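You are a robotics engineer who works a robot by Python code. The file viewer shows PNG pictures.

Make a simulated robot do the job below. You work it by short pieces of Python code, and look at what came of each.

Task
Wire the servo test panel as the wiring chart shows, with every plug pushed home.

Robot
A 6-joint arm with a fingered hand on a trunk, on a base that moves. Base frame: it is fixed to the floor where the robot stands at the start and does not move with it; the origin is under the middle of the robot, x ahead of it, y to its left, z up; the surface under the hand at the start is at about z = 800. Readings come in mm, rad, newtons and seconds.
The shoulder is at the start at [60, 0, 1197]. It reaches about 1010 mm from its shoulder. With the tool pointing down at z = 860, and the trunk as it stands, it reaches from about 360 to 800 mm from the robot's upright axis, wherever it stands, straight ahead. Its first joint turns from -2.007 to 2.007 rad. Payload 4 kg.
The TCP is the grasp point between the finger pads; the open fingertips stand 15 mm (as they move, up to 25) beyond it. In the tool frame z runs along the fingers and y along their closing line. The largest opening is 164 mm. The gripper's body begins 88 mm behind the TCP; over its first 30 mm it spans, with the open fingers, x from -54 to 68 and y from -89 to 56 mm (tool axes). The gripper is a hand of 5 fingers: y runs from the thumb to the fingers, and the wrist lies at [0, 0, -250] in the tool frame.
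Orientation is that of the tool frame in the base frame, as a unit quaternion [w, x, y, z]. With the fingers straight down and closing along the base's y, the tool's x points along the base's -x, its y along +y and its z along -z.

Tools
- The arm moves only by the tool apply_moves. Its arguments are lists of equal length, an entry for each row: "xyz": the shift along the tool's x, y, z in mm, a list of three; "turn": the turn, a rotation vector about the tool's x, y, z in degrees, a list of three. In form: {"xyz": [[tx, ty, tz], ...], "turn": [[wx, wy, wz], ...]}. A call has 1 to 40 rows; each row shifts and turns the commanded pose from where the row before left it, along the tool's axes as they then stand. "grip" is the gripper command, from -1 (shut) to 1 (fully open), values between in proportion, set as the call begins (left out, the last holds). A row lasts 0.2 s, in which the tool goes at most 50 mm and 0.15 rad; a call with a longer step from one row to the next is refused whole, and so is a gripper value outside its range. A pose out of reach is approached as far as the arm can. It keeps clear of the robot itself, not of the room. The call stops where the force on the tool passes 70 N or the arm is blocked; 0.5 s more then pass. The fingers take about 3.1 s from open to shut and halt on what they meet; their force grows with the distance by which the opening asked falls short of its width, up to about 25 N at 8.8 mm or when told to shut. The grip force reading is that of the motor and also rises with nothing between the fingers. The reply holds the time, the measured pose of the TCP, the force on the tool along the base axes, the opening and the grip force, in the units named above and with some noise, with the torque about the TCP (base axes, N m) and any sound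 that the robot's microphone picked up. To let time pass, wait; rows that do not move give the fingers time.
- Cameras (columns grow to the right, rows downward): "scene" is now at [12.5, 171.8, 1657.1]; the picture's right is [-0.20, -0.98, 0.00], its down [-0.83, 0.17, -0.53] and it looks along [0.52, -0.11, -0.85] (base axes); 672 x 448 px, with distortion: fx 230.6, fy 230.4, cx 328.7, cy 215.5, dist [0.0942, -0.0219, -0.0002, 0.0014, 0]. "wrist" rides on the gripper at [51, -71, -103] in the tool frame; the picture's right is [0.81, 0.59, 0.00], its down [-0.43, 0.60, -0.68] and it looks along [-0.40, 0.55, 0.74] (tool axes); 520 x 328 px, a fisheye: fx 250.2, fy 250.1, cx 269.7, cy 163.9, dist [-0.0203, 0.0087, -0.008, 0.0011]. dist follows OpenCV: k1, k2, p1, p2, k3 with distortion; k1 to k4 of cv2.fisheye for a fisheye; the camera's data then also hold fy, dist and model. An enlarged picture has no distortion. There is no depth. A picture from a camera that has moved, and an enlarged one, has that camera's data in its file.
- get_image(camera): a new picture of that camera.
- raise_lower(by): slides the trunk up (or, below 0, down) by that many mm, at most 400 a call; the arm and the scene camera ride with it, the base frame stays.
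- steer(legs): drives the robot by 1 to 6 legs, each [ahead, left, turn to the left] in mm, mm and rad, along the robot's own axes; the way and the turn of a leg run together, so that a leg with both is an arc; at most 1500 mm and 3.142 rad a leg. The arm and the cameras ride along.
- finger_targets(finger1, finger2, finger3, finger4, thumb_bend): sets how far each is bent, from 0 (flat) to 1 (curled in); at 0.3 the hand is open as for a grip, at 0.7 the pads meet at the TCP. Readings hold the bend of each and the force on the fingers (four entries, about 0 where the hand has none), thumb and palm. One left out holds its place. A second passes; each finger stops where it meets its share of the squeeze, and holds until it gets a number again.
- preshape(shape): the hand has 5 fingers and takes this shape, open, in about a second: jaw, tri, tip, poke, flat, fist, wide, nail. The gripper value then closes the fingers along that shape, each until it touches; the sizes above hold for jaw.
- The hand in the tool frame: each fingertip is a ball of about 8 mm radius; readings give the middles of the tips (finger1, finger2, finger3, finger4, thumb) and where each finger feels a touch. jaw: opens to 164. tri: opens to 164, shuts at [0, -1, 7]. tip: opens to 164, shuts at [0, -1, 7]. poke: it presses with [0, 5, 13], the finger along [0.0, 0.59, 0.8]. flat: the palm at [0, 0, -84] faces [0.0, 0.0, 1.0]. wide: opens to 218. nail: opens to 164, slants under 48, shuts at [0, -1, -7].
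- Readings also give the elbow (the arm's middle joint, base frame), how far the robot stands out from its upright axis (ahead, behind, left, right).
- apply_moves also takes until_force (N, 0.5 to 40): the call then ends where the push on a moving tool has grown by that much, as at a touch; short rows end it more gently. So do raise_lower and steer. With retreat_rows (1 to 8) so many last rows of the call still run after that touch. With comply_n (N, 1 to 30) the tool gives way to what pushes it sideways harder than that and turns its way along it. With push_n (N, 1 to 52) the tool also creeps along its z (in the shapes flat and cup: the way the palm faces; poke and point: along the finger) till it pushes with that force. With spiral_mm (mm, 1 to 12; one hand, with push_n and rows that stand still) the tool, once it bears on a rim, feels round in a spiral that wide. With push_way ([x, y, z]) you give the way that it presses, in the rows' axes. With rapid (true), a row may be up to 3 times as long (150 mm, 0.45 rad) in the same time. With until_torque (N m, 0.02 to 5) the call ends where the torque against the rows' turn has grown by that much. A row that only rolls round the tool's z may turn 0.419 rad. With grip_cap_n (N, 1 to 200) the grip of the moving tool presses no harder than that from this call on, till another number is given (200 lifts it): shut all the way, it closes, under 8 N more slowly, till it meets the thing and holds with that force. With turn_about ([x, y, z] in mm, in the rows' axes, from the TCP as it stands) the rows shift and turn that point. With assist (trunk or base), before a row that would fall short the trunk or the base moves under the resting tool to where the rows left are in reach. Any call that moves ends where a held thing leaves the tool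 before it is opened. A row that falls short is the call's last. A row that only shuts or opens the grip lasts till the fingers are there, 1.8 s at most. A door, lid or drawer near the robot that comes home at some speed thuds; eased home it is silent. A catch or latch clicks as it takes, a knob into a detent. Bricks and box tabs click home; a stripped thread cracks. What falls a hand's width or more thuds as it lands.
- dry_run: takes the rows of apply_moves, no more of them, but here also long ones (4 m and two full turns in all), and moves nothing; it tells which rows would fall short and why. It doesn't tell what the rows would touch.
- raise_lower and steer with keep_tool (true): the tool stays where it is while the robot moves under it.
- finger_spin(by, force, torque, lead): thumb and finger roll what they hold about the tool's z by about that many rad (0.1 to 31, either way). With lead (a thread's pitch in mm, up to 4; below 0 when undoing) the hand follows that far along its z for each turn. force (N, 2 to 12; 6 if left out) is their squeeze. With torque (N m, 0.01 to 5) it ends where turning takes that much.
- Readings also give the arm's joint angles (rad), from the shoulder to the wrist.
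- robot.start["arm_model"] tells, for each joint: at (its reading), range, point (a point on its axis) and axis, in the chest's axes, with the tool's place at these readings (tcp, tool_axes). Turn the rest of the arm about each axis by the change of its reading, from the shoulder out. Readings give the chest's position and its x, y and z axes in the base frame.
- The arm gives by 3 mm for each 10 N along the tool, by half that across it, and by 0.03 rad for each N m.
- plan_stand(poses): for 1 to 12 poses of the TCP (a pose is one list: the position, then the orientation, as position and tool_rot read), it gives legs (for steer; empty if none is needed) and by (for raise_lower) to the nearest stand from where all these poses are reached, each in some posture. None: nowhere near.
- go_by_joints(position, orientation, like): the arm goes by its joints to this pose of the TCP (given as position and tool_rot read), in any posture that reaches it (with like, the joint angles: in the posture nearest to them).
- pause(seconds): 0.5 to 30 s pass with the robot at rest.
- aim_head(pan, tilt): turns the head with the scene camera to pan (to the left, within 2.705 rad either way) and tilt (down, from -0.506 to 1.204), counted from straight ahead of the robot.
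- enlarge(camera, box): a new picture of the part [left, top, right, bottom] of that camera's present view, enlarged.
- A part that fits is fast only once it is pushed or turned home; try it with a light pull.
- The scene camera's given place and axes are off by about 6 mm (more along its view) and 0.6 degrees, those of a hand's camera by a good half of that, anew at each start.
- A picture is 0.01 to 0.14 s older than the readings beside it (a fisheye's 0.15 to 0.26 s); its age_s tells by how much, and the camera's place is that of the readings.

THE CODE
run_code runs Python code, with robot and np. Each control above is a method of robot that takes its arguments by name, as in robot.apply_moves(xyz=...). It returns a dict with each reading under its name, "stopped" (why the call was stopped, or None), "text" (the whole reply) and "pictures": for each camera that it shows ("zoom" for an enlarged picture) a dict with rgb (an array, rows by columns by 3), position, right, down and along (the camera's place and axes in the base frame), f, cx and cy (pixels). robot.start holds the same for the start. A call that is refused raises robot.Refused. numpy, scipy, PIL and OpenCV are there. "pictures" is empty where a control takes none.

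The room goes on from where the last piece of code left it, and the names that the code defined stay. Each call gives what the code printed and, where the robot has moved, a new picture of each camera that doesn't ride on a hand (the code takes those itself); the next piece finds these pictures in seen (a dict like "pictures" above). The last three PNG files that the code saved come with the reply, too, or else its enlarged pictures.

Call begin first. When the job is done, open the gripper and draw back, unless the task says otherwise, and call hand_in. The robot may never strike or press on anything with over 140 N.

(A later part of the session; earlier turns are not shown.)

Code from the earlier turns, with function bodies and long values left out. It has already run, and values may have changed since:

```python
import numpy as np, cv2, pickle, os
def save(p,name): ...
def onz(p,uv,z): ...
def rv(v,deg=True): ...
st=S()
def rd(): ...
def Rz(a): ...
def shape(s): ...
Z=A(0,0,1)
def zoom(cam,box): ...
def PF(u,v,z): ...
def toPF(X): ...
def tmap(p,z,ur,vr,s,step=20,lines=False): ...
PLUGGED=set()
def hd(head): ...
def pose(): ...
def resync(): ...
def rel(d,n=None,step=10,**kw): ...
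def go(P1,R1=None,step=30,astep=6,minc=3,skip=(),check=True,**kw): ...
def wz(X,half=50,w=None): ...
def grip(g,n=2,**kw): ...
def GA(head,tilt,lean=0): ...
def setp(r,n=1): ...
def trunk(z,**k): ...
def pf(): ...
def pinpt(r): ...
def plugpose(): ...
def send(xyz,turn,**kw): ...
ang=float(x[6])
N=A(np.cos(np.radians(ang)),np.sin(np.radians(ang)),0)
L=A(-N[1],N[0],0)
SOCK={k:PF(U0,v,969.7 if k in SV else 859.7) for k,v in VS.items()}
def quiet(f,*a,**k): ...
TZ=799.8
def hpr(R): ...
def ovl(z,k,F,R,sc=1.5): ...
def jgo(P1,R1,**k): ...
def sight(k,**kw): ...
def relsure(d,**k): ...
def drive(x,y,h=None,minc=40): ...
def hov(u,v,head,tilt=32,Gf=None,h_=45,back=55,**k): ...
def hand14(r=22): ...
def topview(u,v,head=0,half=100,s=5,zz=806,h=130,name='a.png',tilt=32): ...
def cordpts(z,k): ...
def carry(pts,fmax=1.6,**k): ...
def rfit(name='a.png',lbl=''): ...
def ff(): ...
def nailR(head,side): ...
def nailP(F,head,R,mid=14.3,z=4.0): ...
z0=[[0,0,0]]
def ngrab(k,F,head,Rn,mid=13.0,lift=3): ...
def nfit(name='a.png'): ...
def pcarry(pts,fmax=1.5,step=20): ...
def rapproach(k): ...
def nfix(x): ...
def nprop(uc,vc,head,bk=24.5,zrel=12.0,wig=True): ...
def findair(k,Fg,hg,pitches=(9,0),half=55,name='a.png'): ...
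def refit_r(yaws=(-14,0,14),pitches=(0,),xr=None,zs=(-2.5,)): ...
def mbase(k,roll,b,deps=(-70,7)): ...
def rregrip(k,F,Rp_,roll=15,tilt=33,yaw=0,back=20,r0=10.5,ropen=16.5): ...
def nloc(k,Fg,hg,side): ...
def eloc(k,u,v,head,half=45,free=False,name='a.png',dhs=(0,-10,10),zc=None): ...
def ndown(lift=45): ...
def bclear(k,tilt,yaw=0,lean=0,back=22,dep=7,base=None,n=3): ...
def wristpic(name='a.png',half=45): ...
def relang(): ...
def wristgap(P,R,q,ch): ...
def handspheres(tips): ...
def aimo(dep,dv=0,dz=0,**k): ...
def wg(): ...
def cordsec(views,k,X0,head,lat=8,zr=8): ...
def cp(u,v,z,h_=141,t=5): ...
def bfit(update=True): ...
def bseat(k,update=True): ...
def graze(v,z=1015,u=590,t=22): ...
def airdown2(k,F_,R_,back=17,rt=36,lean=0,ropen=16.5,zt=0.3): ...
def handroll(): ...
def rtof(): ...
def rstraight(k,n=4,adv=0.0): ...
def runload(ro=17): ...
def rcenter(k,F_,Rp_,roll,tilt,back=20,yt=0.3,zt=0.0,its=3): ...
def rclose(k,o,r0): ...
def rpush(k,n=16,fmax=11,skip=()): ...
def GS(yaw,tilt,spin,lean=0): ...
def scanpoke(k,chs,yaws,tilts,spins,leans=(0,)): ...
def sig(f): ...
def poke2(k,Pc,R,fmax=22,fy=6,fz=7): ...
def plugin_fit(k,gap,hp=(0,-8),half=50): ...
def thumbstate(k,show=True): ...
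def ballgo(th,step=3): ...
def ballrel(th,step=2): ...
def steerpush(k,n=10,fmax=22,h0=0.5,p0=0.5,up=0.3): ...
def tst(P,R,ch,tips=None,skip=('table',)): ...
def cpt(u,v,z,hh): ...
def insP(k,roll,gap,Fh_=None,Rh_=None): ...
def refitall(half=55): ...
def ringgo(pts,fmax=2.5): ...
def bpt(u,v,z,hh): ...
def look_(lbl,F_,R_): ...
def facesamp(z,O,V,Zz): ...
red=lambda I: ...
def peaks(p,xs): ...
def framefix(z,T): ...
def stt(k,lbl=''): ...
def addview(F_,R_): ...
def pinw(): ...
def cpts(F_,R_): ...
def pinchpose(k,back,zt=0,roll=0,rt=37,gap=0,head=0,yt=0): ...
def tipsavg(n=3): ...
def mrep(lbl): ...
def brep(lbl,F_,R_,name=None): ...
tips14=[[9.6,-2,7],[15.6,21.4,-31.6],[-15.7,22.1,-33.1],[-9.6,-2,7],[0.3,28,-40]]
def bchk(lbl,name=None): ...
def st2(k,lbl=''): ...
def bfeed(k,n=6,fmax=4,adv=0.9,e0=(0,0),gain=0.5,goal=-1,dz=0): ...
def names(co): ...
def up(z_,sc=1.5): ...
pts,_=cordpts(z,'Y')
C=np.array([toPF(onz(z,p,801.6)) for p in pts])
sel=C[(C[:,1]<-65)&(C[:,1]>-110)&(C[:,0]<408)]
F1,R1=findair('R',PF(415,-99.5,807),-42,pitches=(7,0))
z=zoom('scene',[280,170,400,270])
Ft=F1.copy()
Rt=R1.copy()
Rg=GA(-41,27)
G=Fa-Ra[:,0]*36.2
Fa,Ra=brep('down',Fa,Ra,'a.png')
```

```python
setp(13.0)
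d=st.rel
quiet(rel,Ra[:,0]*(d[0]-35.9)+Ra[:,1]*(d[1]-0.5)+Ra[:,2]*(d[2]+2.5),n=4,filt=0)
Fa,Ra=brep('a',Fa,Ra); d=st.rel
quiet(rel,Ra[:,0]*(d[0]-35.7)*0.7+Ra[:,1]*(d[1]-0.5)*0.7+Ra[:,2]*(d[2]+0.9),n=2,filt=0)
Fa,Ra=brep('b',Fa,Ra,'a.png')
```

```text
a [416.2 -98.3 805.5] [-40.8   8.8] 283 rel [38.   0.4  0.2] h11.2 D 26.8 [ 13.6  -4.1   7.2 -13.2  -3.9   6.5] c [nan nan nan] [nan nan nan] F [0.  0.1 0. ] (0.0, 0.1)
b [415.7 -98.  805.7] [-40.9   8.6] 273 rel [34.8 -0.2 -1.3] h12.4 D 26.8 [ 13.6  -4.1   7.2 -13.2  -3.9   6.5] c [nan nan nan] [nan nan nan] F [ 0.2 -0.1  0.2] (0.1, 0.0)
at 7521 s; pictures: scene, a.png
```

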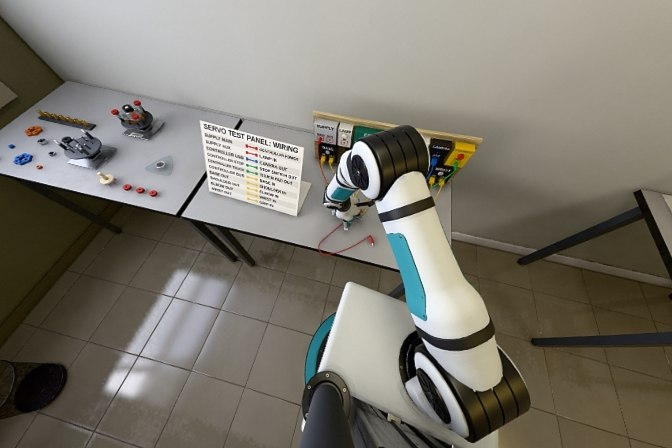

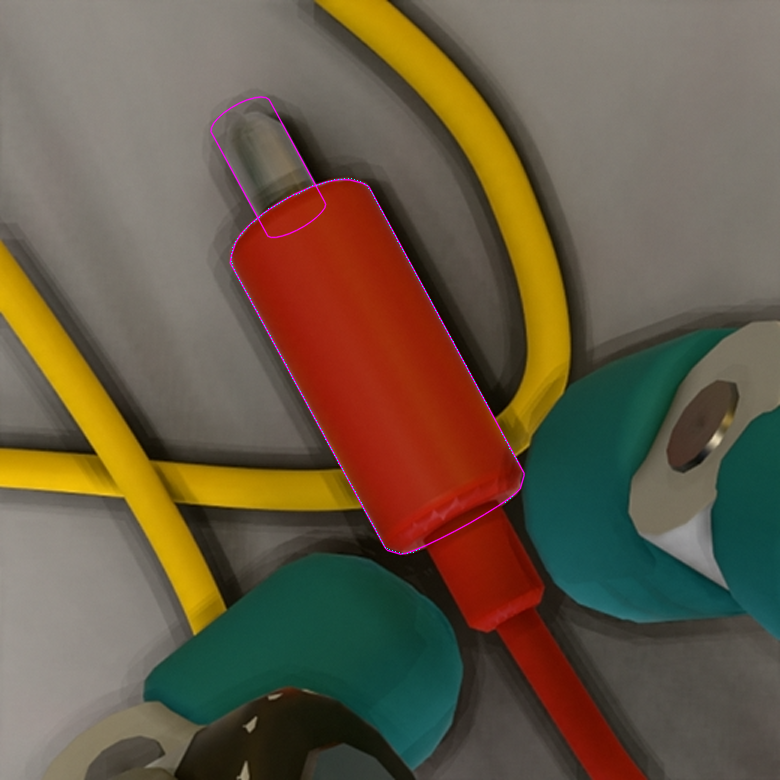

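```python
print([k_ for k_ in st.z.keys()])
quiet(rel,Ra[:,0]*0.4-Ra[:,1]*0.3-Z*0.7,n=2,filt=0)
setp(10.9); setp(8.8)
Fa,Ra=brep('r8.8',Fa,Ra,'b.png')
relsure(Z*5,step=2)
Fa,Ra=brep('lift',Fa+Z*5,Ra,'a.png')
```

```text
['position', 'right', 'down', 'along', 'f', 'cx', 'cy', 'age_s', 'rgb', 'raw', 'tcp', 'scR', 'teal', 'cmR', 'pts']
r8.8 [414.8 -97.8 806.2] [-44.6   8.2] 241 rel [34.3 -0.4 -0.2] h11.5 D 20.2 [  9.2  -2.7   5.7 -10.9  -3.8   6.6] c [-33.5  -1.9   1.1] [-34.3   4.1   1. ] F [ 0.1 -0.1  0.3] (2.1, 1.9)
lift [414.5 -97.6 809.6] [-44.9  10.5] 244 rel [35.8  0.8  0.3] h16.1 D 20.2 [  9.2  -2.7   5.7 -10.9  -3.8   6.6] c [-34.8  -3.7   0.4] [-35.5   2.9  -0.2] F [-0.1 -0.1 -0. ] (2.0, 1.8)
at 7527 s; pictures: scene, b.png, a.png
```

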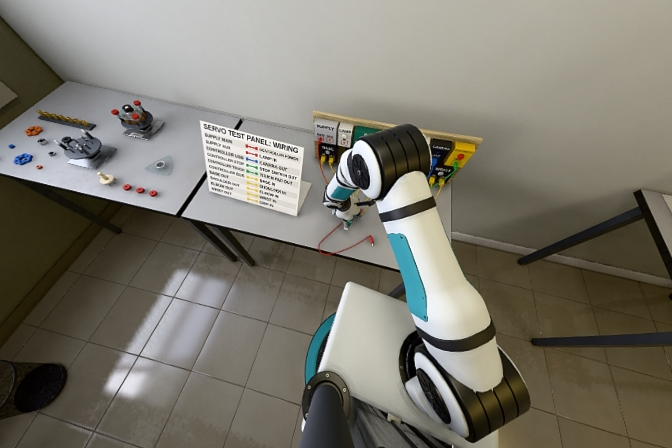

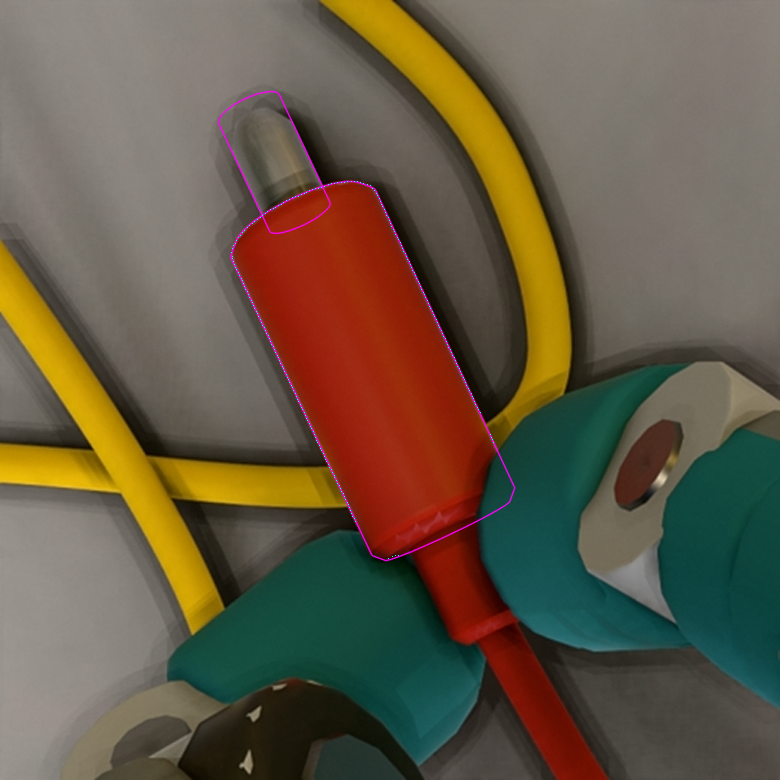

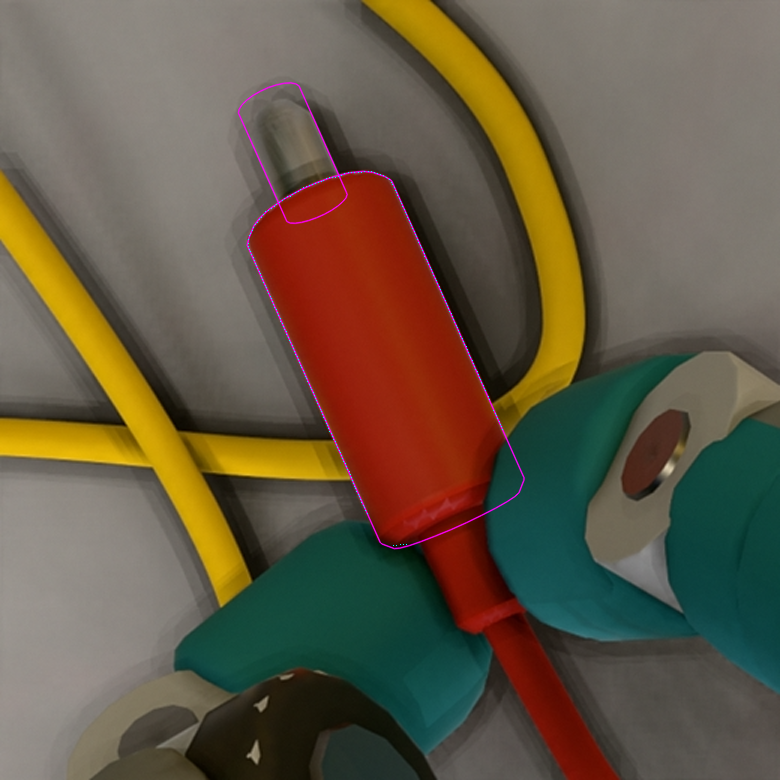

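```python
setp(7.8)
Fa,Ra=brep('firm',Fa,Ra)
relsure(Z*14,step=5)
Fa,Ra=brep('up',Fa+Z*14,Ra,'b.png')
P,R=pose(); st.Fh=R.T@(Fa-P); st.Rh=R.T@Ra; st.k='R'
if min(pf())>1.7 and abs(st.rel[2])<3:
    ok=carry([(412,-85,838,-30,6),(408,-65,860,-8,0)]); Fa,Ra=bchk('turned','a.png')
```

```text
firm [416.8 -95.3 807.4] [-35.4  11. ] 235 rel [35.4  0.4  1.1] h13.2 D 19.2 [10.9 -3.   9.  -8.3 -2.   9. ] c [-35.7  -4.1   0.2] [-35.1   3.5  -0.1] F [-0.   0.1  0. ] (3.0, 3.1)
up [416.8 -95.5 821.2] [-35.3  10.3] 239 rel [34.6  2.1  0.5] h27.1 D 19.2 [10.9 -3.   9.  -8.3 -2.   9. ] c [-35.4  -5.8   0.5] [-34.4   1.    0.8] F [-0.1 -0.2 -0.1] (3.0, 3.1)
(412, -85, 838, -30, 6) F [-0.6  0.4 -0.4] (3.0, 3.1)
(408, -65, 860, -8, 0) F [-0.1  0.1  0. ] (3.0, 3.1)
turned [408.1 -65.4 859.5] [-8.6  0.1] 242 rel [35.5  1.6  0.1] h59.7 D 19.2 [10.9 -3.   9.  -8.3 -2.   9. ] c [-36.1  -5.3   1.3] [-35.8   1.7   0.9] F [ 0.5  0.  -0.3] (3.0, 3.1)
at 7535 s; pictures: scene, b.png, a.png
```

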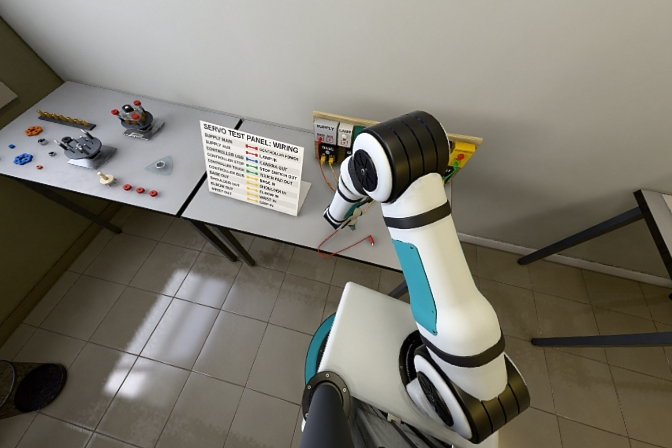

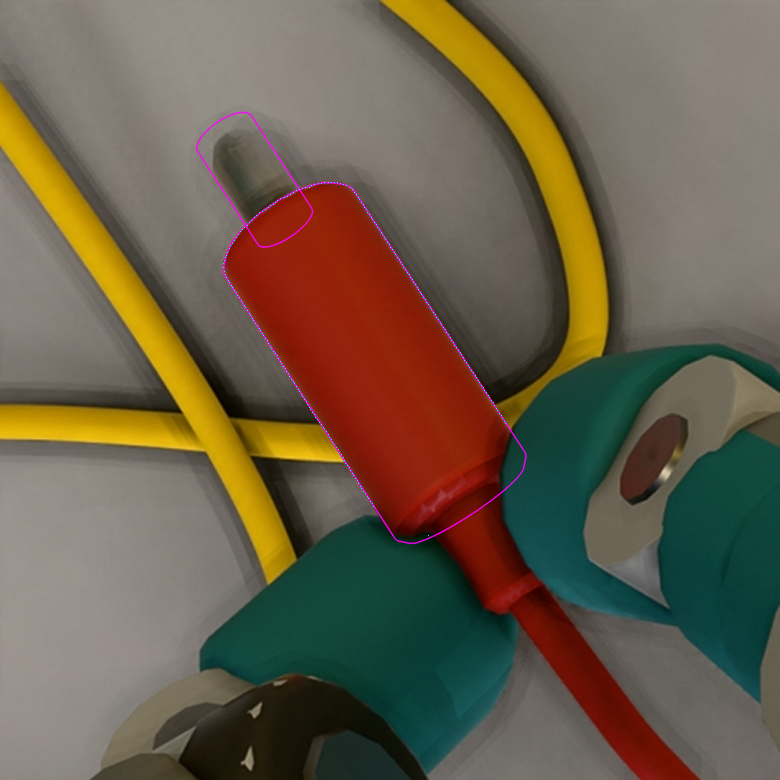

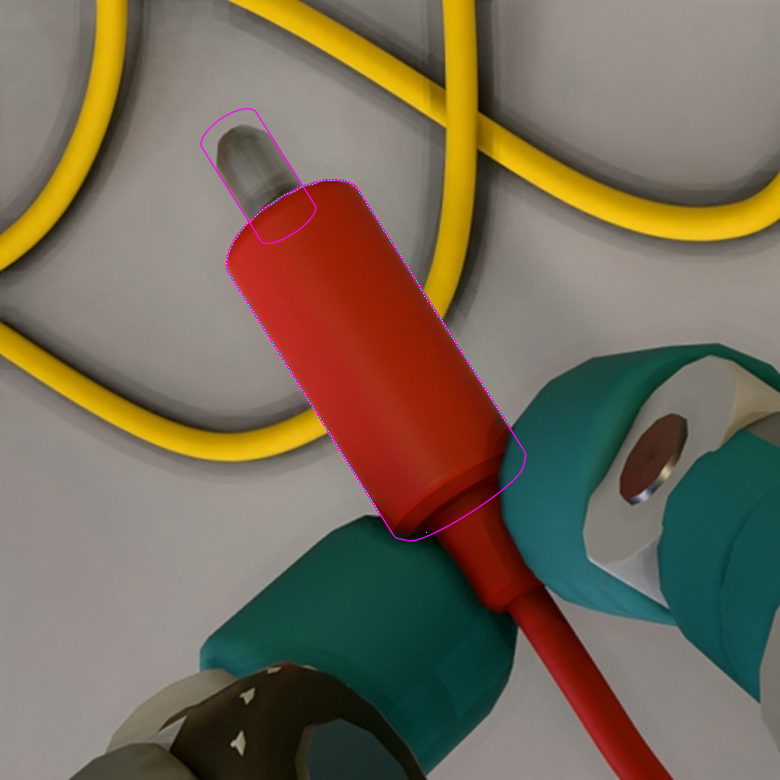

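```python
ok=carry([(425,-40,905,0,0),(450,0,955,0,0)]); Fa,Ra=bchk('high')
k='LAMP'
if ok and abs(hpr(Ra)[1])<6:
    print([tst(*insP(k,0,g),st.r['chest position']) for g in (-10,0,15)])
    ok=carry([(510,30,975,0,0),(555,38,972,0,0)]); Fa,Ra=bchk('front','a.png')
z=zoom('scene',[290,130,410,270]); save(z['rgb'],'b.png')
```

```text
(425, -40, 905, 0, 0) F [ 0.  -0.3 -0.1] (2.9, 3.2)
(450, 0, 955, 0, 0) F [-0.  -0.1 -0.2] (3.0, 3.1)
high [449.9   0.2 956.5] [ 0.2 -1.7] 228 rel [35.6  0.4 -0.1] h155.8 D 19.2 [10.9 -3.   9.  -8.3 -2.   9. ] c [-36.2  -4.    0.7] [-35.6   2.8   1.1] F [0.1 0.3 0.1] (2.9, 3.0)
[(0.91, [-0.8, 0.5, -1.9], (8.9, 'lamp', 'f5l0')), (0.92, [-0.8, 0.5, -1.8], (18.7, 'lamp', 'f5l0')), (0.93, [-0.9, 0.5, -1.8], (32.2, 'plugPOWER', 'f1l1'))]
(510, 30, 975, 0, 0) F [ 0.  -0.1  0.4] (3.0, 3.1)
(555, 38, 972, 0, 0) F [ 0.2  0.1 -0. ] (3.0, 3.1)
front [555.3  37.9 971.9] [ 0.1 -0.7] 245 rel [35.1  0.5  0.7] h170.9 D 19.2 [10.9 -3.   9.  -8.3 -2.   9. ] c [-36.   -4.1   0.6] [-34.5   2.6   0.2] F [ 0.1 -0.2 -0.1] (3.0, 3.2)
at 7546 s; pictures: scene, a.png, b.png
```

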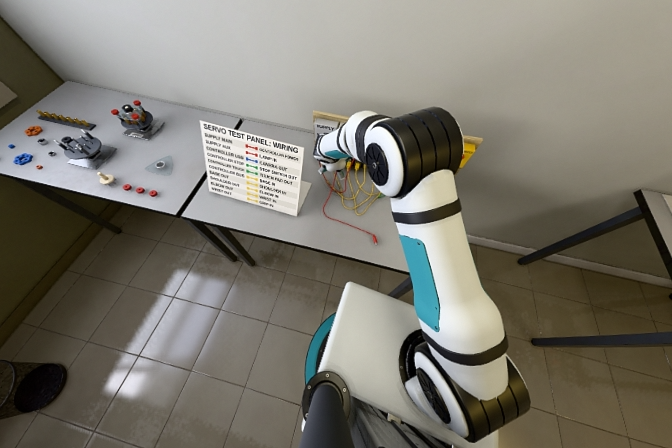

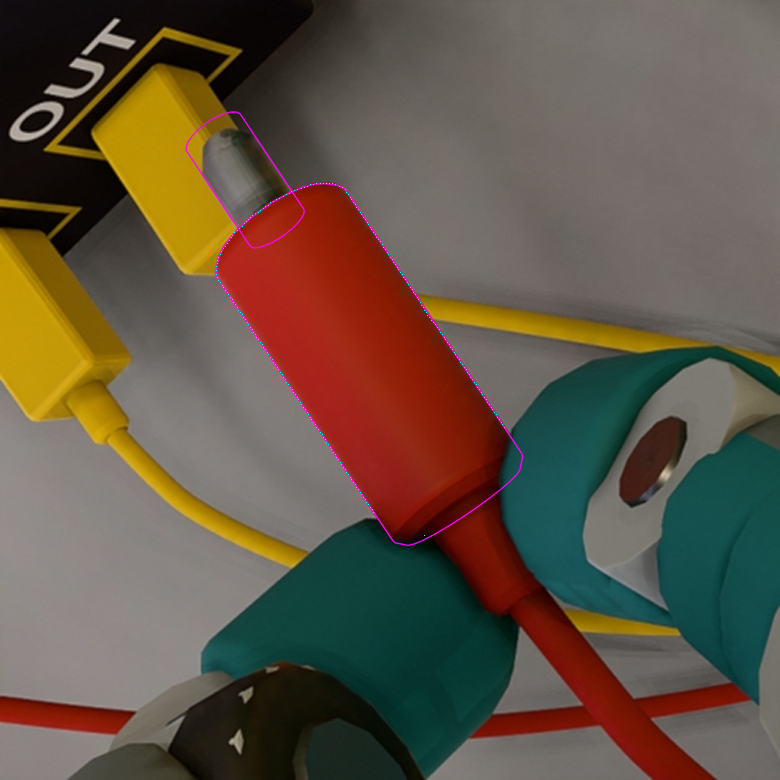

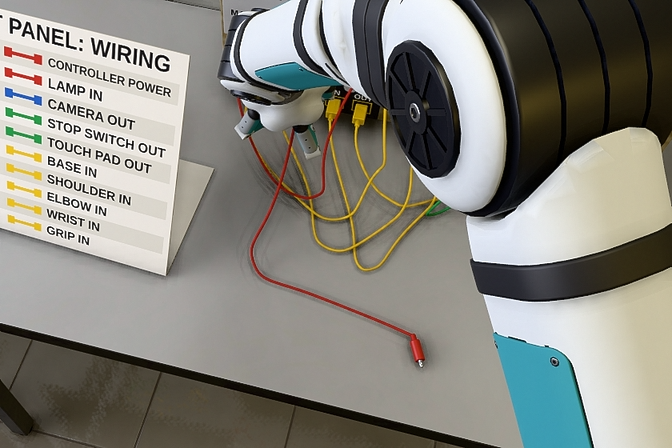

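```python
rfit(None); st.sk=None; sight(k)
rapproach(k)
st.Tl=st.T.copy(); st.snd=False
gap,t,e,f=st2(k,'pre')
```

```text
plug [555.3  38.  971.9] [ 0.1 -0.8] rel [35.6  1.1 -0.3] n 237 (3.0, 3.2) x 10.9 -8.3
sight [ 0.56 -0.33  1.06] rms 0.03 AUX LAMP
sight [ 0.88 -1.03  0.05] rms 0.03 AUX LAMP
 plug [589.5  38.  971.3] [-0.3 -1.1] rel [35.6  1.2 -0.6] n 238 (3.0, 3.2) x 10.9 -8.3
sight [ 0.94 -1.14 -0.27] rms 0.03 AUX LAMP
 plug [605.5  37.8 969. ] [ 0.  -0.6] rel [35.5  1.2 -0.7] n 238 (3.0, 3.2) x 10.9 -8.3
bias 0.38 -0.97 gap 12.5 [-3.   0.4 -1. ] [0.1 0. ] [-0.6  0.  -0.1] (3.0, 3.1)
pre gap 11.6 [-2.1 -0.6 -1.4] [0.1 0.1] [35.5  1.3 -1.3] 236 [-0.1 -0.4  0.1] (3.0, 3.1) x 10.9 -8.0 dn -0.3
at 7552 s; pictures: scene, a.png
```

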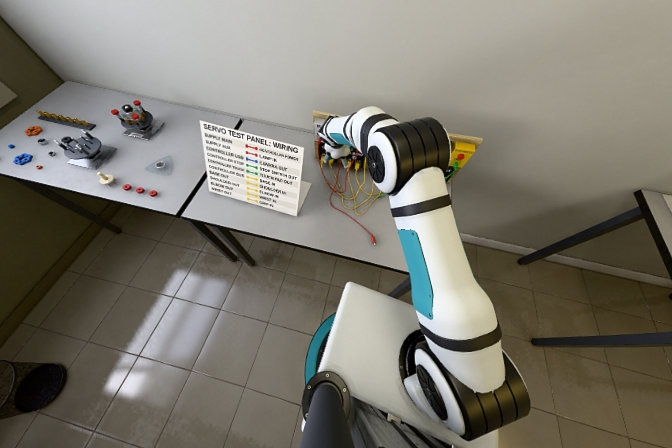

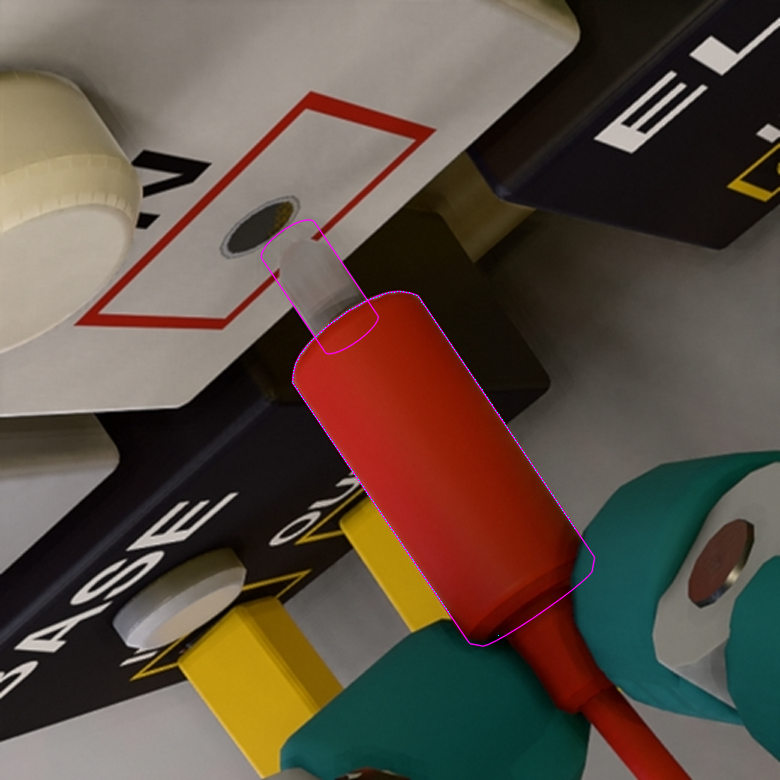

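```python
def bentry(k,ty,tz,gap,t):
    quiet(rel,L*np.clip(ty-t[1],-1,1)+Z*np.clip(tz-t[2],-1.5,1.5)+N*0.5,n=2,filt=0)
    gap,t,e,f=st2(k,'trim')
    for i in range(8):
        c=L*np.clip((ty-t[1])*0.6,-0.5,0.5)+Z*np.clip((tz-t[2])*0.6,-0.5,0.5) if t[0]<0.5 else 0*L
        quiet(rel,N*(1.0 if (t[0]>0 or np.hypot(ty-t[1],tz-t[2])<0.5) else 0.4)+c,n=2,filt=0)
        gap,t,e,f=st2(k,i)
        if f[0]<-1.4 or t[0]>2.5 or min(pf())<1.5: break
    st.last=(gap,t,e,f)
    save(ovl(st.z,'R',*plugpose()),'a.png')
bentry(k,0.2,-0.6,gap,t)
```

```text
trim gap 11.4 [-1.9  0.2 -0.9] [0.2 0.1] [35.5  1.3 -1.2] 238 [-0.1  0.4 -0.4] (3.0, 3.1) x 10.9 -8.0 dn -0.2  
0 gap 10.6 [-1.1  0.6 -0.7] [ 0.1 -0. ] [35.5  1.3 -1.3] 239 [-0.1 -0.1  0. ] (3.0, 3.1) x 10.9 -8.0 dn -0.5  
1 gap 10.0 [-0.5  0.3  0. ] [0.2 0.1] [35.5  1.2 -1.1] 234 [-0.2 -0.1 -0.4] (3.0, 3.2) x 10.9 -8.0 dn -0.6  
2 gap 9.1 [ 0.4 -0.2 -1.1] [0.2 0.1] [35.5  1.2 -1.1] 238 [ 0.3 -0.  -0. ] (3.0, 3.0) x 10.9 -8.0 dn -0.1  
3 gap 8.9 [0.6 0.2 0.3] [-0.3 -0.8] [35.9  1.5 -1.1] 241 [-0.4  0.  -0.4] (3.0, 3.0) x 10.9 -7.3 dn -0.0  
4 gap 8.6 [0.9 0.1 0.4] [0.2 0. ] [35.7  1.5 -1. ] 236 [-0.5 -0.2  0. ] (3.2, 3.1) x 10.9 -7.3 dn -0.9  
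5 gap 7.9 [1.6 0.2 0.4] [0.6 0.1] [35.1  1.4 -1. ] 230 [-1.8 -0.   0.4] (3.2, 3.2) x 10.9 -7.3 dn -0.9
at 7560 s; pictures: scene, a.png
```

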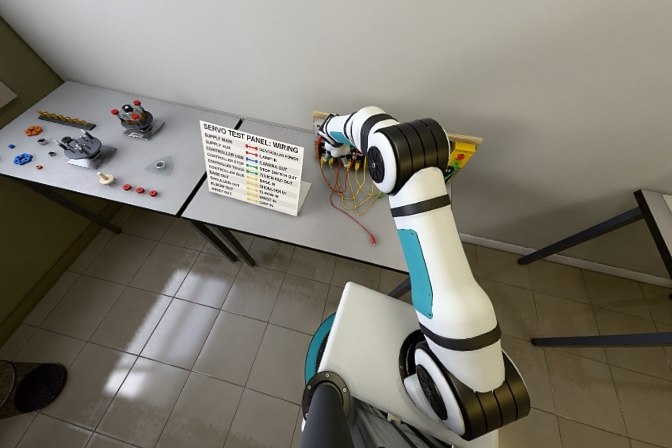

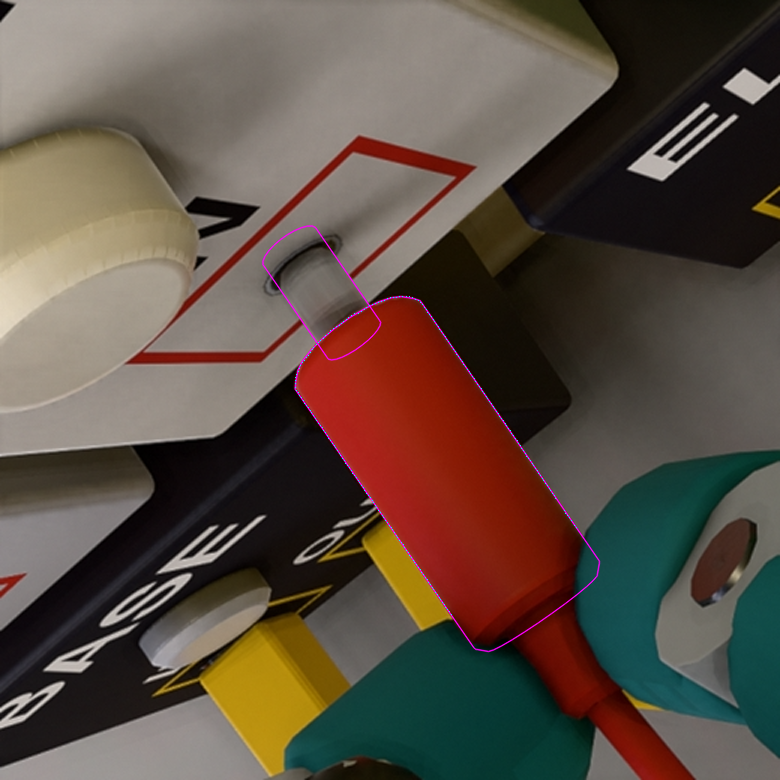

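```python
bfeed(k,n=12,fmax=7.5,adv=1.05,e0=(0,0),gain=0.5)
```

```text
0 gap 7.5 [2.  0.2 0.3] [ 0.8 -0.3] [34.5  1.8 -0.7] 230 [-1.8  0.3 -0.1] (3.2, 3.3) x 11.8 -7.3 dn -0.9  
1 gap 7.2 [2.3 0.2 3.1] [-0.2  0.4] [34.7  1.4 -0.5] 230 [-2.1 -0.2  0.1] (3.4, 3.4) x 11.8 -7.8 dn -0.7  
2 gap 6.6 [2.9 0.2 3.4] [-0.4  0.6] [33.8  1.3 -0.7] 222 [-3.7 -0.2  0.2] (3.7, 3.6) x 11.8 -7.8 dn -0.5  
3 gap 6.4 [3.1 0.2 3.5] [-0.   0.1] [33.4  1.1 -0.5] 227 [-3.1  0.  -0.1] (3.8, 3.7) x 11.8 -7.8 dn -0.4  
4 gap 5.3 [4.1 0.2 1.7] [-2.4  2.9] [33.3  1.5  0.4] 215 [-5.6  0.1 -0. ] (4.3, 4.4) x 10.4 -8.8 dn -0.2  
5 gap 5.2 [4.3 0.3 2.4] [-0.8  0.3] [32.1  0.2 -0.3] 210 [-3.   0.2 -0.2] (5.0, 5.0) x 8.7 -9.2 dn -0.5  
6 gap 5.1 [4.4 0.2 2.4] [-0.2  0.6] [32.7  0.4  0.4] 211 [-4.6  0.4  0.1] (5.2, 5.7) x 8.7 -9.2 dn -0.7  
7 gap 5.0 [4.5 0.2 2.4] [-0.4 -0. ] [33.1  0.5  0.4] 212 [-6.1  0.4  0.5] (5.8, 5.9) x 9.0 -9.0 dn -0.5  
8 gap 4.7 [4.8 0.2 2.4] [-0.8 -0.9] [32.4  0.7  0.2] 214 [-6.6  0.3  0.3] (5.6, 5.5) x 8.9 -9.0 dn -1.1  
9 gap 4.6 [4.9 0.2 2.3] [-0.  -0.9] [32.4  0.7  0.5] 209 [-7.6  0.1  0.3] (5.8, 5.8) x 9.2 -9.0 dn -0.8  
force
at 7572 s; pictures: scene, a.png
```

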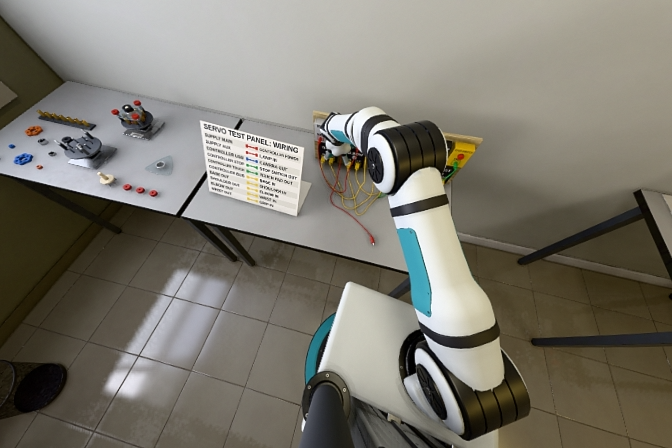

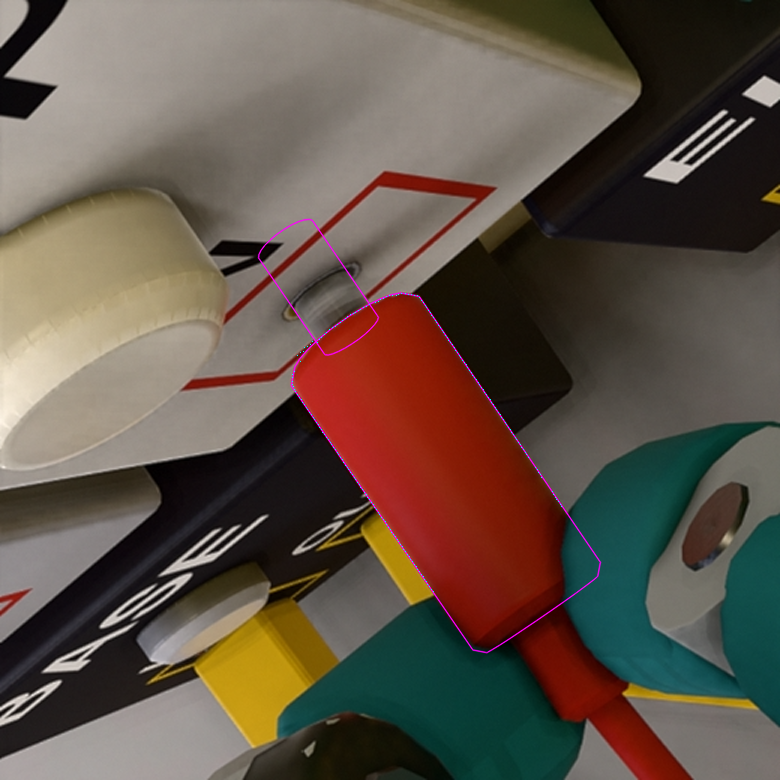

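```python
bfeed(k,n=10,fmax=13.5,adv=1.1,e0=(0,-0.3),gain=0.35)
```

```text
0 gap 4.3 [5.2 0.1 2.2] [-0.6 -0.9] [32.4  1.1  0.1] 210 [-8.4  0.5  0.1] (6.1, 6.2) x 9.2 -8.4 dn -0.3  
1 gap 3.7 [5.8 0.8 2.2] [ 0.5 -0.7] [32.7  0.7  0.2] 204 [-9.1  0.   0.3] (6.4, 6.5) x 8.7 -8.4 dn -0.2 (no frame) 
2 gap 2.9 [6.6 0.9 2.9] [ 0.1 -1.4] [32.8  0.8  0.7] 209 [-9.3  0.3  0.1] (6.6, 6.5) x 8.7 -8.6 dn -1.0 (no frame) 
3 gap 2.3 [7.1 0.6 3.4] [-0.5 -1.7] [32.3  1.   0.7] 210 [-10.5  -0.2  -0.4] (6.8, 6.6) x 8.7 -8.6 dn -0.4 (no frame) 
!! heard snap 7577.6
4 gap 1.3 [8.2 0.6 3.5] [-0.6 -1.2] [32.   1.7  1.5] 209 [-8.2  0.  -0.2] (6.2, 6.0) x 9.7 -8.6 dn -1.5 (no frame) SND
snap
at 7578 s; pictures: scene, a.png
```

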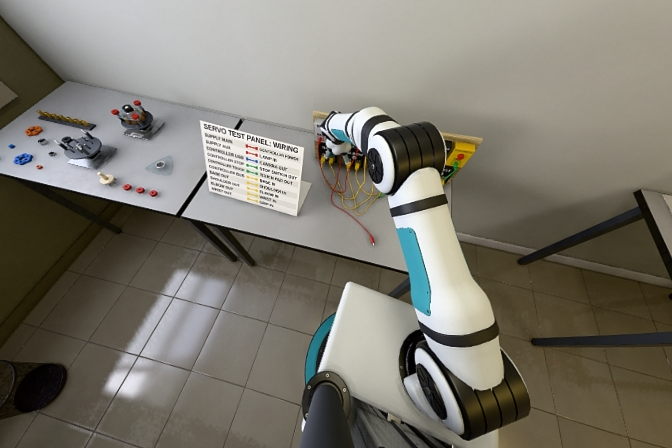

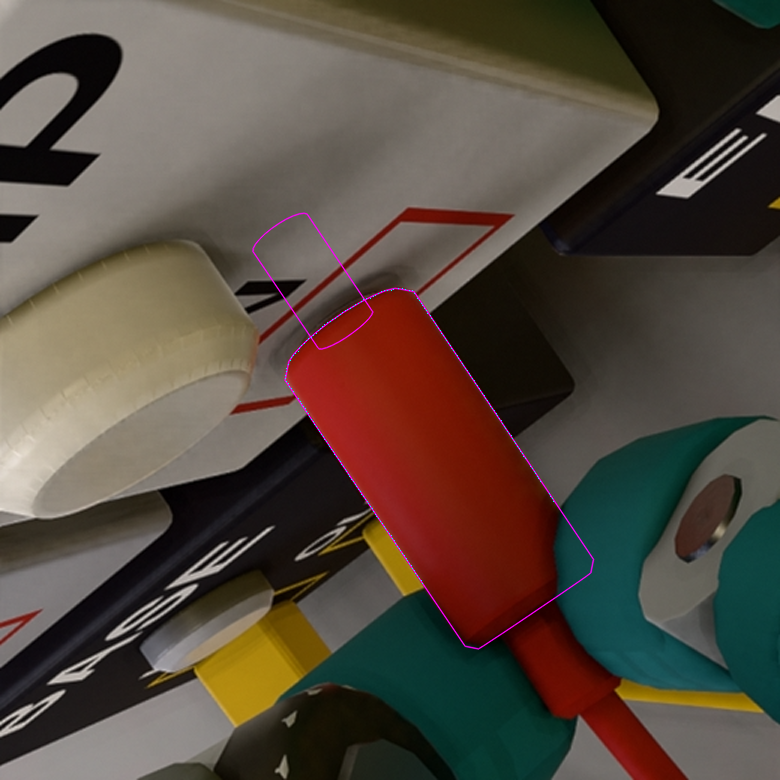

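```python
def bfinish(k,roll=0,side=0):
    for i in range(6):
        quiet(relsure,N*1.1,n=2,filt=0); rd(); f=toPF(st.r['mean force']); print(np.round(f,1),pf())
        if f[0]<-11.3 or f[0]>-5: break
    z=wz(st.Tl-N*12,35); im1=z['rgb']
    for i in range(10):
        if f[0]>-2.2: break
        quiet(relsure,N*max(f[0]*0.45,-2.5),n=2,filt=0); rd(); f=toPF(st.r['mean force'])
    print('unloaded',np.round(f,1))
    setp(15); rd(); resync()
    relsure((rv(N*roll)@Z)*26+L*side,step=8); rd()
    z=wz(SOCK[k]-N*12,35); save(np.hstack([im1,z['rgb']]),'a.png'); PLUGGED.add(k)
bfinish(k)
send(z0,z0,grip_cap_n=200)
P,R=pose(); quiet(go,P-N*60+Z*35-L*40,R,step=20)
quiet(go,PF(430,-120,1050),GA(0,25),step=25)
z=topview(290,-150,half=110,s=4,name='b.png')
```

```text
[-8.5 -0.  -0.6] (6.3, 6.0)
[-9.7 -0.1 -1.1] (6.9, 6.4)
[-11.2  -0.   -1.5] (7.2, 7.4)
[-11.9   0.3  -1. ] (7.6, 7.6)
unloaded [-1.2 -0.4 -2.8]
Traceback (most recent call last):
  File "code806", line 17, in <module>
    z=topview(290,-150,half=110,s=4,name='b.png')
  File "code150", line 2, in topview
    R=GA(head,tilt); P=PF(u,v,TZ+h)-R@pinpt(15)-hd(head)*75+np.cross(Z,hd(head))*25; jgo(P,R); rd()
                                                                                     ~~~^^^^^
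Exception: no posture -0.07571482895237702 [-0.87  0.4   0.    2.64 -2.24  0.49 -0.15]
at 7595 s; pictures: scene, a.png
```

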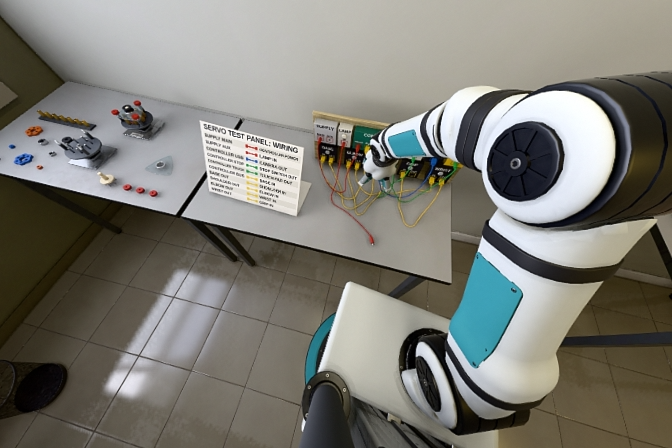

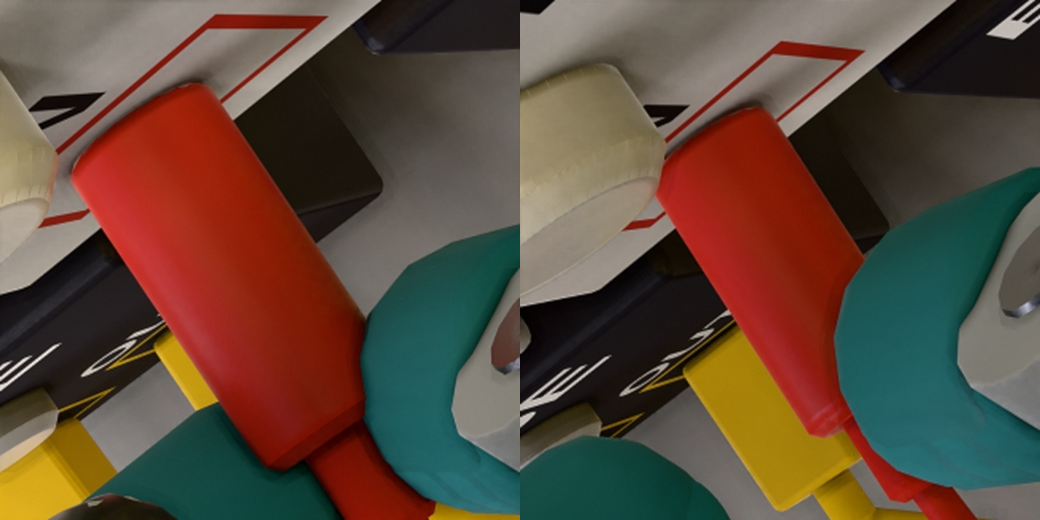

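```python
z=zoom('scene',[320,190,400,265]); save(tmap(z,806,(220,450),(-240,80),3,20),'a.png')
for side in (1,-1):
    print(side,[tst(nailP(PF(*F_),h_,nailR(h_,side)),nailR(h_,side),st.r['chest position']) for F_,h_ in [((250,-185,806),-160),((300,-130,830),-90),((412,-98,812),-42)]])
```

```text
1 [(0.41, [0.0, 0.2, 1.5], (251.5, 'chart', 'cam')), (0.59, [0.0, 0.3, 0.4], (223.4, 'plugSO', 'f3l0')), (0.9, [0.0, 0.5, -0.4], (113.2, 'plugEO', 'f3l0'))]
-1 [(0.41, [0.0, 0.2, -1.6], (264.3, 'chart', 'f3l0')), (0.28, [0.0, 0.3, -2.7], (212.4, 'plugSO', 'cam')), (0.31, [0.0, 0.5, 2.7], (102.7, 'plugBUS', 'cam'))]
at 7595 s; pictures: a.png
```

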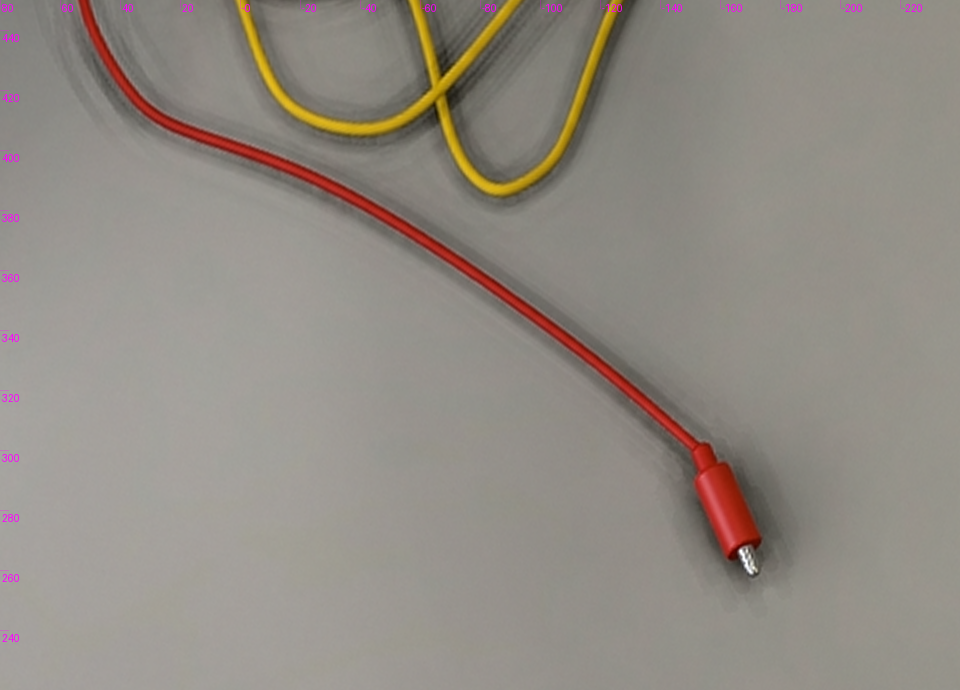

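```python
Fg=PF(274,-173,806.3); hg=-158; Rn=nailR(hg,1)
quiet(jgo,nailP(Fg,hg,Rn)+Z*130,Rn); shape('nail'); grip(-0.72)
F1,h1,n_=nloc('R',Fg,hg,1)
if n_>180:
    Rn=nailR(h1,1)
    ok=ngrab('R',F1,h1,Rn,mid=12)
    st.Rh=nailR(h1,1).T@Rz(ang+h1); print(ok); nfit(); st.Rh=nailR(h1,1).T@Rz(ang+h1)
```

```text
nloc [ 272.2 -173.3  806.3] [-156.3   -0.8] 260 0.016
nail None [np.float64(11.5), np.float64(8.2), np.float64(7.8), np.float64(11.8), np.float64(8.4)] 13.3 [0.0, 1.8, 1.9, 0.0, 3.6, 0.0] [None, [7.9, 4.8, -7.8], [-8.3, 4.6, -8.1], None, [0.1, -7.8, -7.4]]
True
nfit [-12.3  -1.4  -6.1] [-156.6    0.2] 90 0.025
at 7619 s; pictures: scene, b.png, a.png
```

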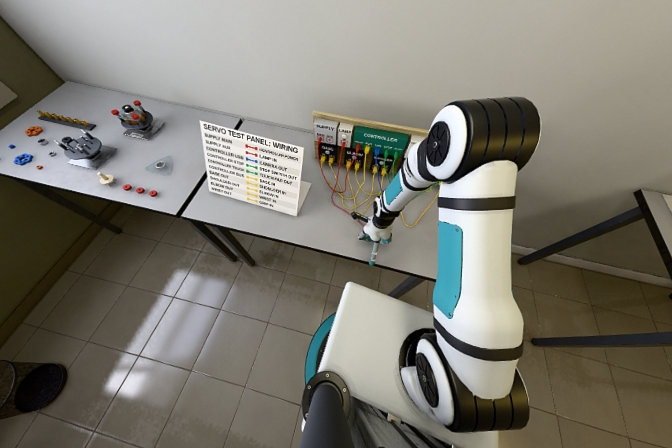

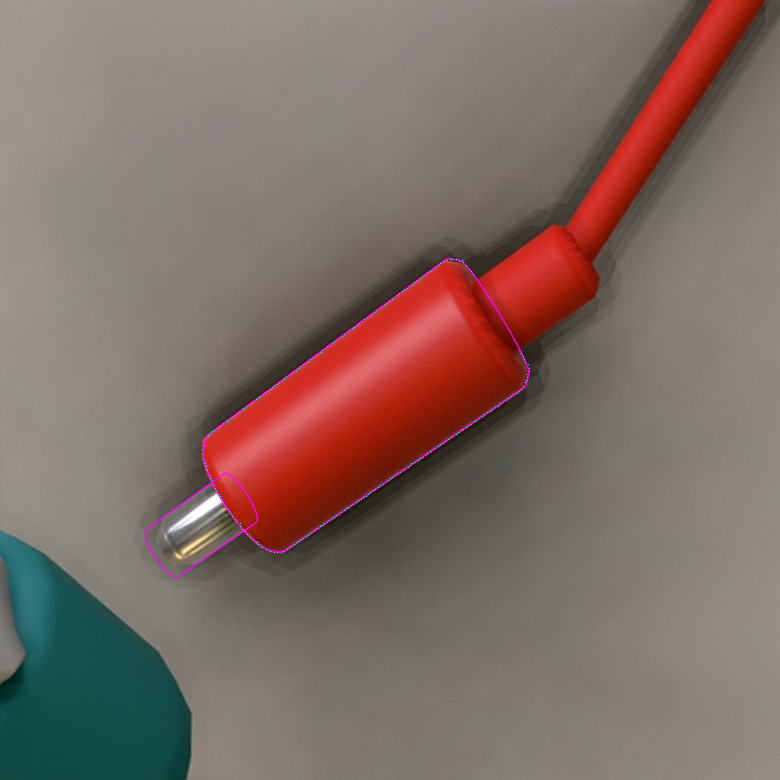

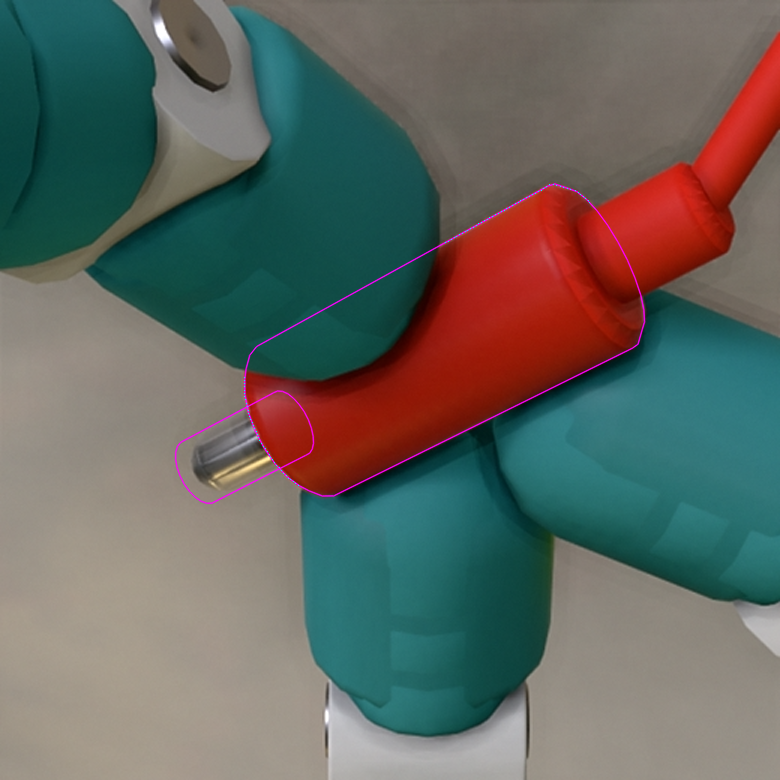

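```python
ok=pcarry([(285,-130,870,-135),(300,-55,935,-105),(315,30,990,-80),(305,25,925,-62),(335,-30,870,-50),(352,-76,845,-42)],step=15)
nfit(name=None); st.Rh=nailR(h1,1).T@Rz(ang+h1)
z=wz(PF(402,-86,802),55); save(tmap(z,801.6,(370,440),(-125,-50),9,10),'a.png')
pts,_=cordpts(z,'Y'); C=np.array([toPF(onz(z,p,801.6)) for p in pts])
sel=C[(C[:,1]<-65)&(C[:,1]>-110)&(C[:,0]<408)]; print(np.round(sel[np.argsort(sel[:,1])][::max(1,len(sel)//14),:2],1).tolist())
z=zoom('scene',[290,150,400,250]); save(z['rgb'],'b.png')
```

```text
(285, -130, 870, -135)  [ 0.2  0.2 -0.1] [1.6, 1.9, 3.5] [0.4 1.2]
(300, -55, 935, -105)  [ 0.2  0.1 -0.4] [1.6, 1.8, 3.4] [0.6 0.8]
(315, 30, 990, -80)  [ 0.3 -0.  -0.2] [1.6, 1.7, 3.5] [0.8 0.5]
(305, 25, 925, -62)  [ 0.5 -0.   0. ] [1.6, 1.8, 3.5] [0.6 0.2]
(335, -30, 870, -50)  [-0.1 -0.3  0.1] [1.7, 1.8, 3.4] [ 0.5 -0.1]
(352, -76, 845, -42)  [-0.1 -0.1  0. ] [1.9, 1.7, 3.3] [ 0.5 -0.4]
nfit [-12.3  -1.3  -6. ] [-42.6  -0. ] 90 0.03
[[405.1, -109.9], [402.4, -107.9], [400.2, -105.9], [398.5, -104.0], [397.1, -102.2], [395.6, -99.7], [394.4, -97.2], [393.9, -96.1], [393.4, -95.1], [393.6, -94.6], [393.0, -93.3], [392.7, -91.9], [392.8, -90.2], [393.4, -87.4], [394.6, -85.0], [396.6, -82.5]]
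at 7632 s; pictures: scene, a.png, b.png
```

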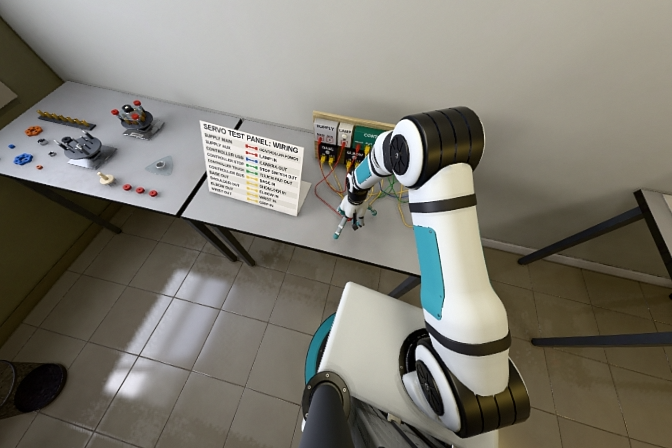

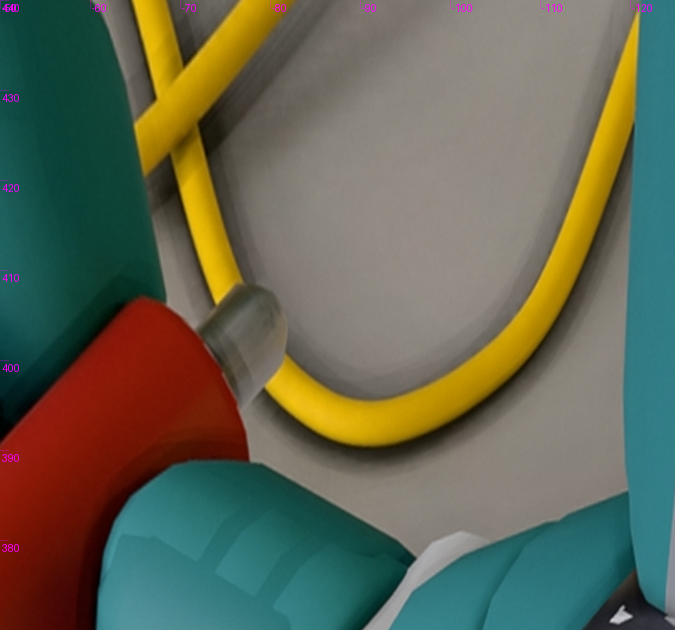

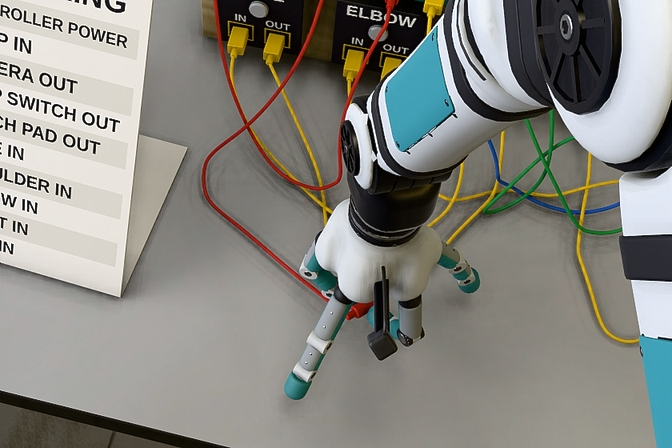

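```python
ok=pcarry([(280,-40,835,-80),(205,10,832,-130),(190,10,830,-140),(235,-45,826,-85),(300,-72,826,-55),(360,-78,832,-42)],step=15)
z=zoom('scene',[290,150,400,250]); save(z['rgb'],'b.png')
```

```text
(280, -40, 835, -80)  [-0.   0.1  0.1] [1.6, 1.9, 3.4] [0.4 0.4]
(205, 10, 832, -130)  [-0.1  0.   0.2] [2.2, 1.9, 3.9] [0.3 1.5]
(190, 10, 830, -140)  [-0.3 -0.2 -0.1] [2.2, 2.0, 4.0] [0.3 1.7]
(235, -45, 826, -85)  [ 0.1 -0.2 -0.4] [2.4, 2.3, 4.6] [0.3 0.6]
(300, -72, 826, -55)  [-0.5 -0.2  0.1] [2.3, 2.3, 4.3] [ 0.3 -0.1]
(360, -78, 832, -42)  [-0.3 -0.1 -0.1] [2.3, 2.3, 4.4] [ 0.5 -0.4]
at 7645 s; pictures: scene, b.png
```

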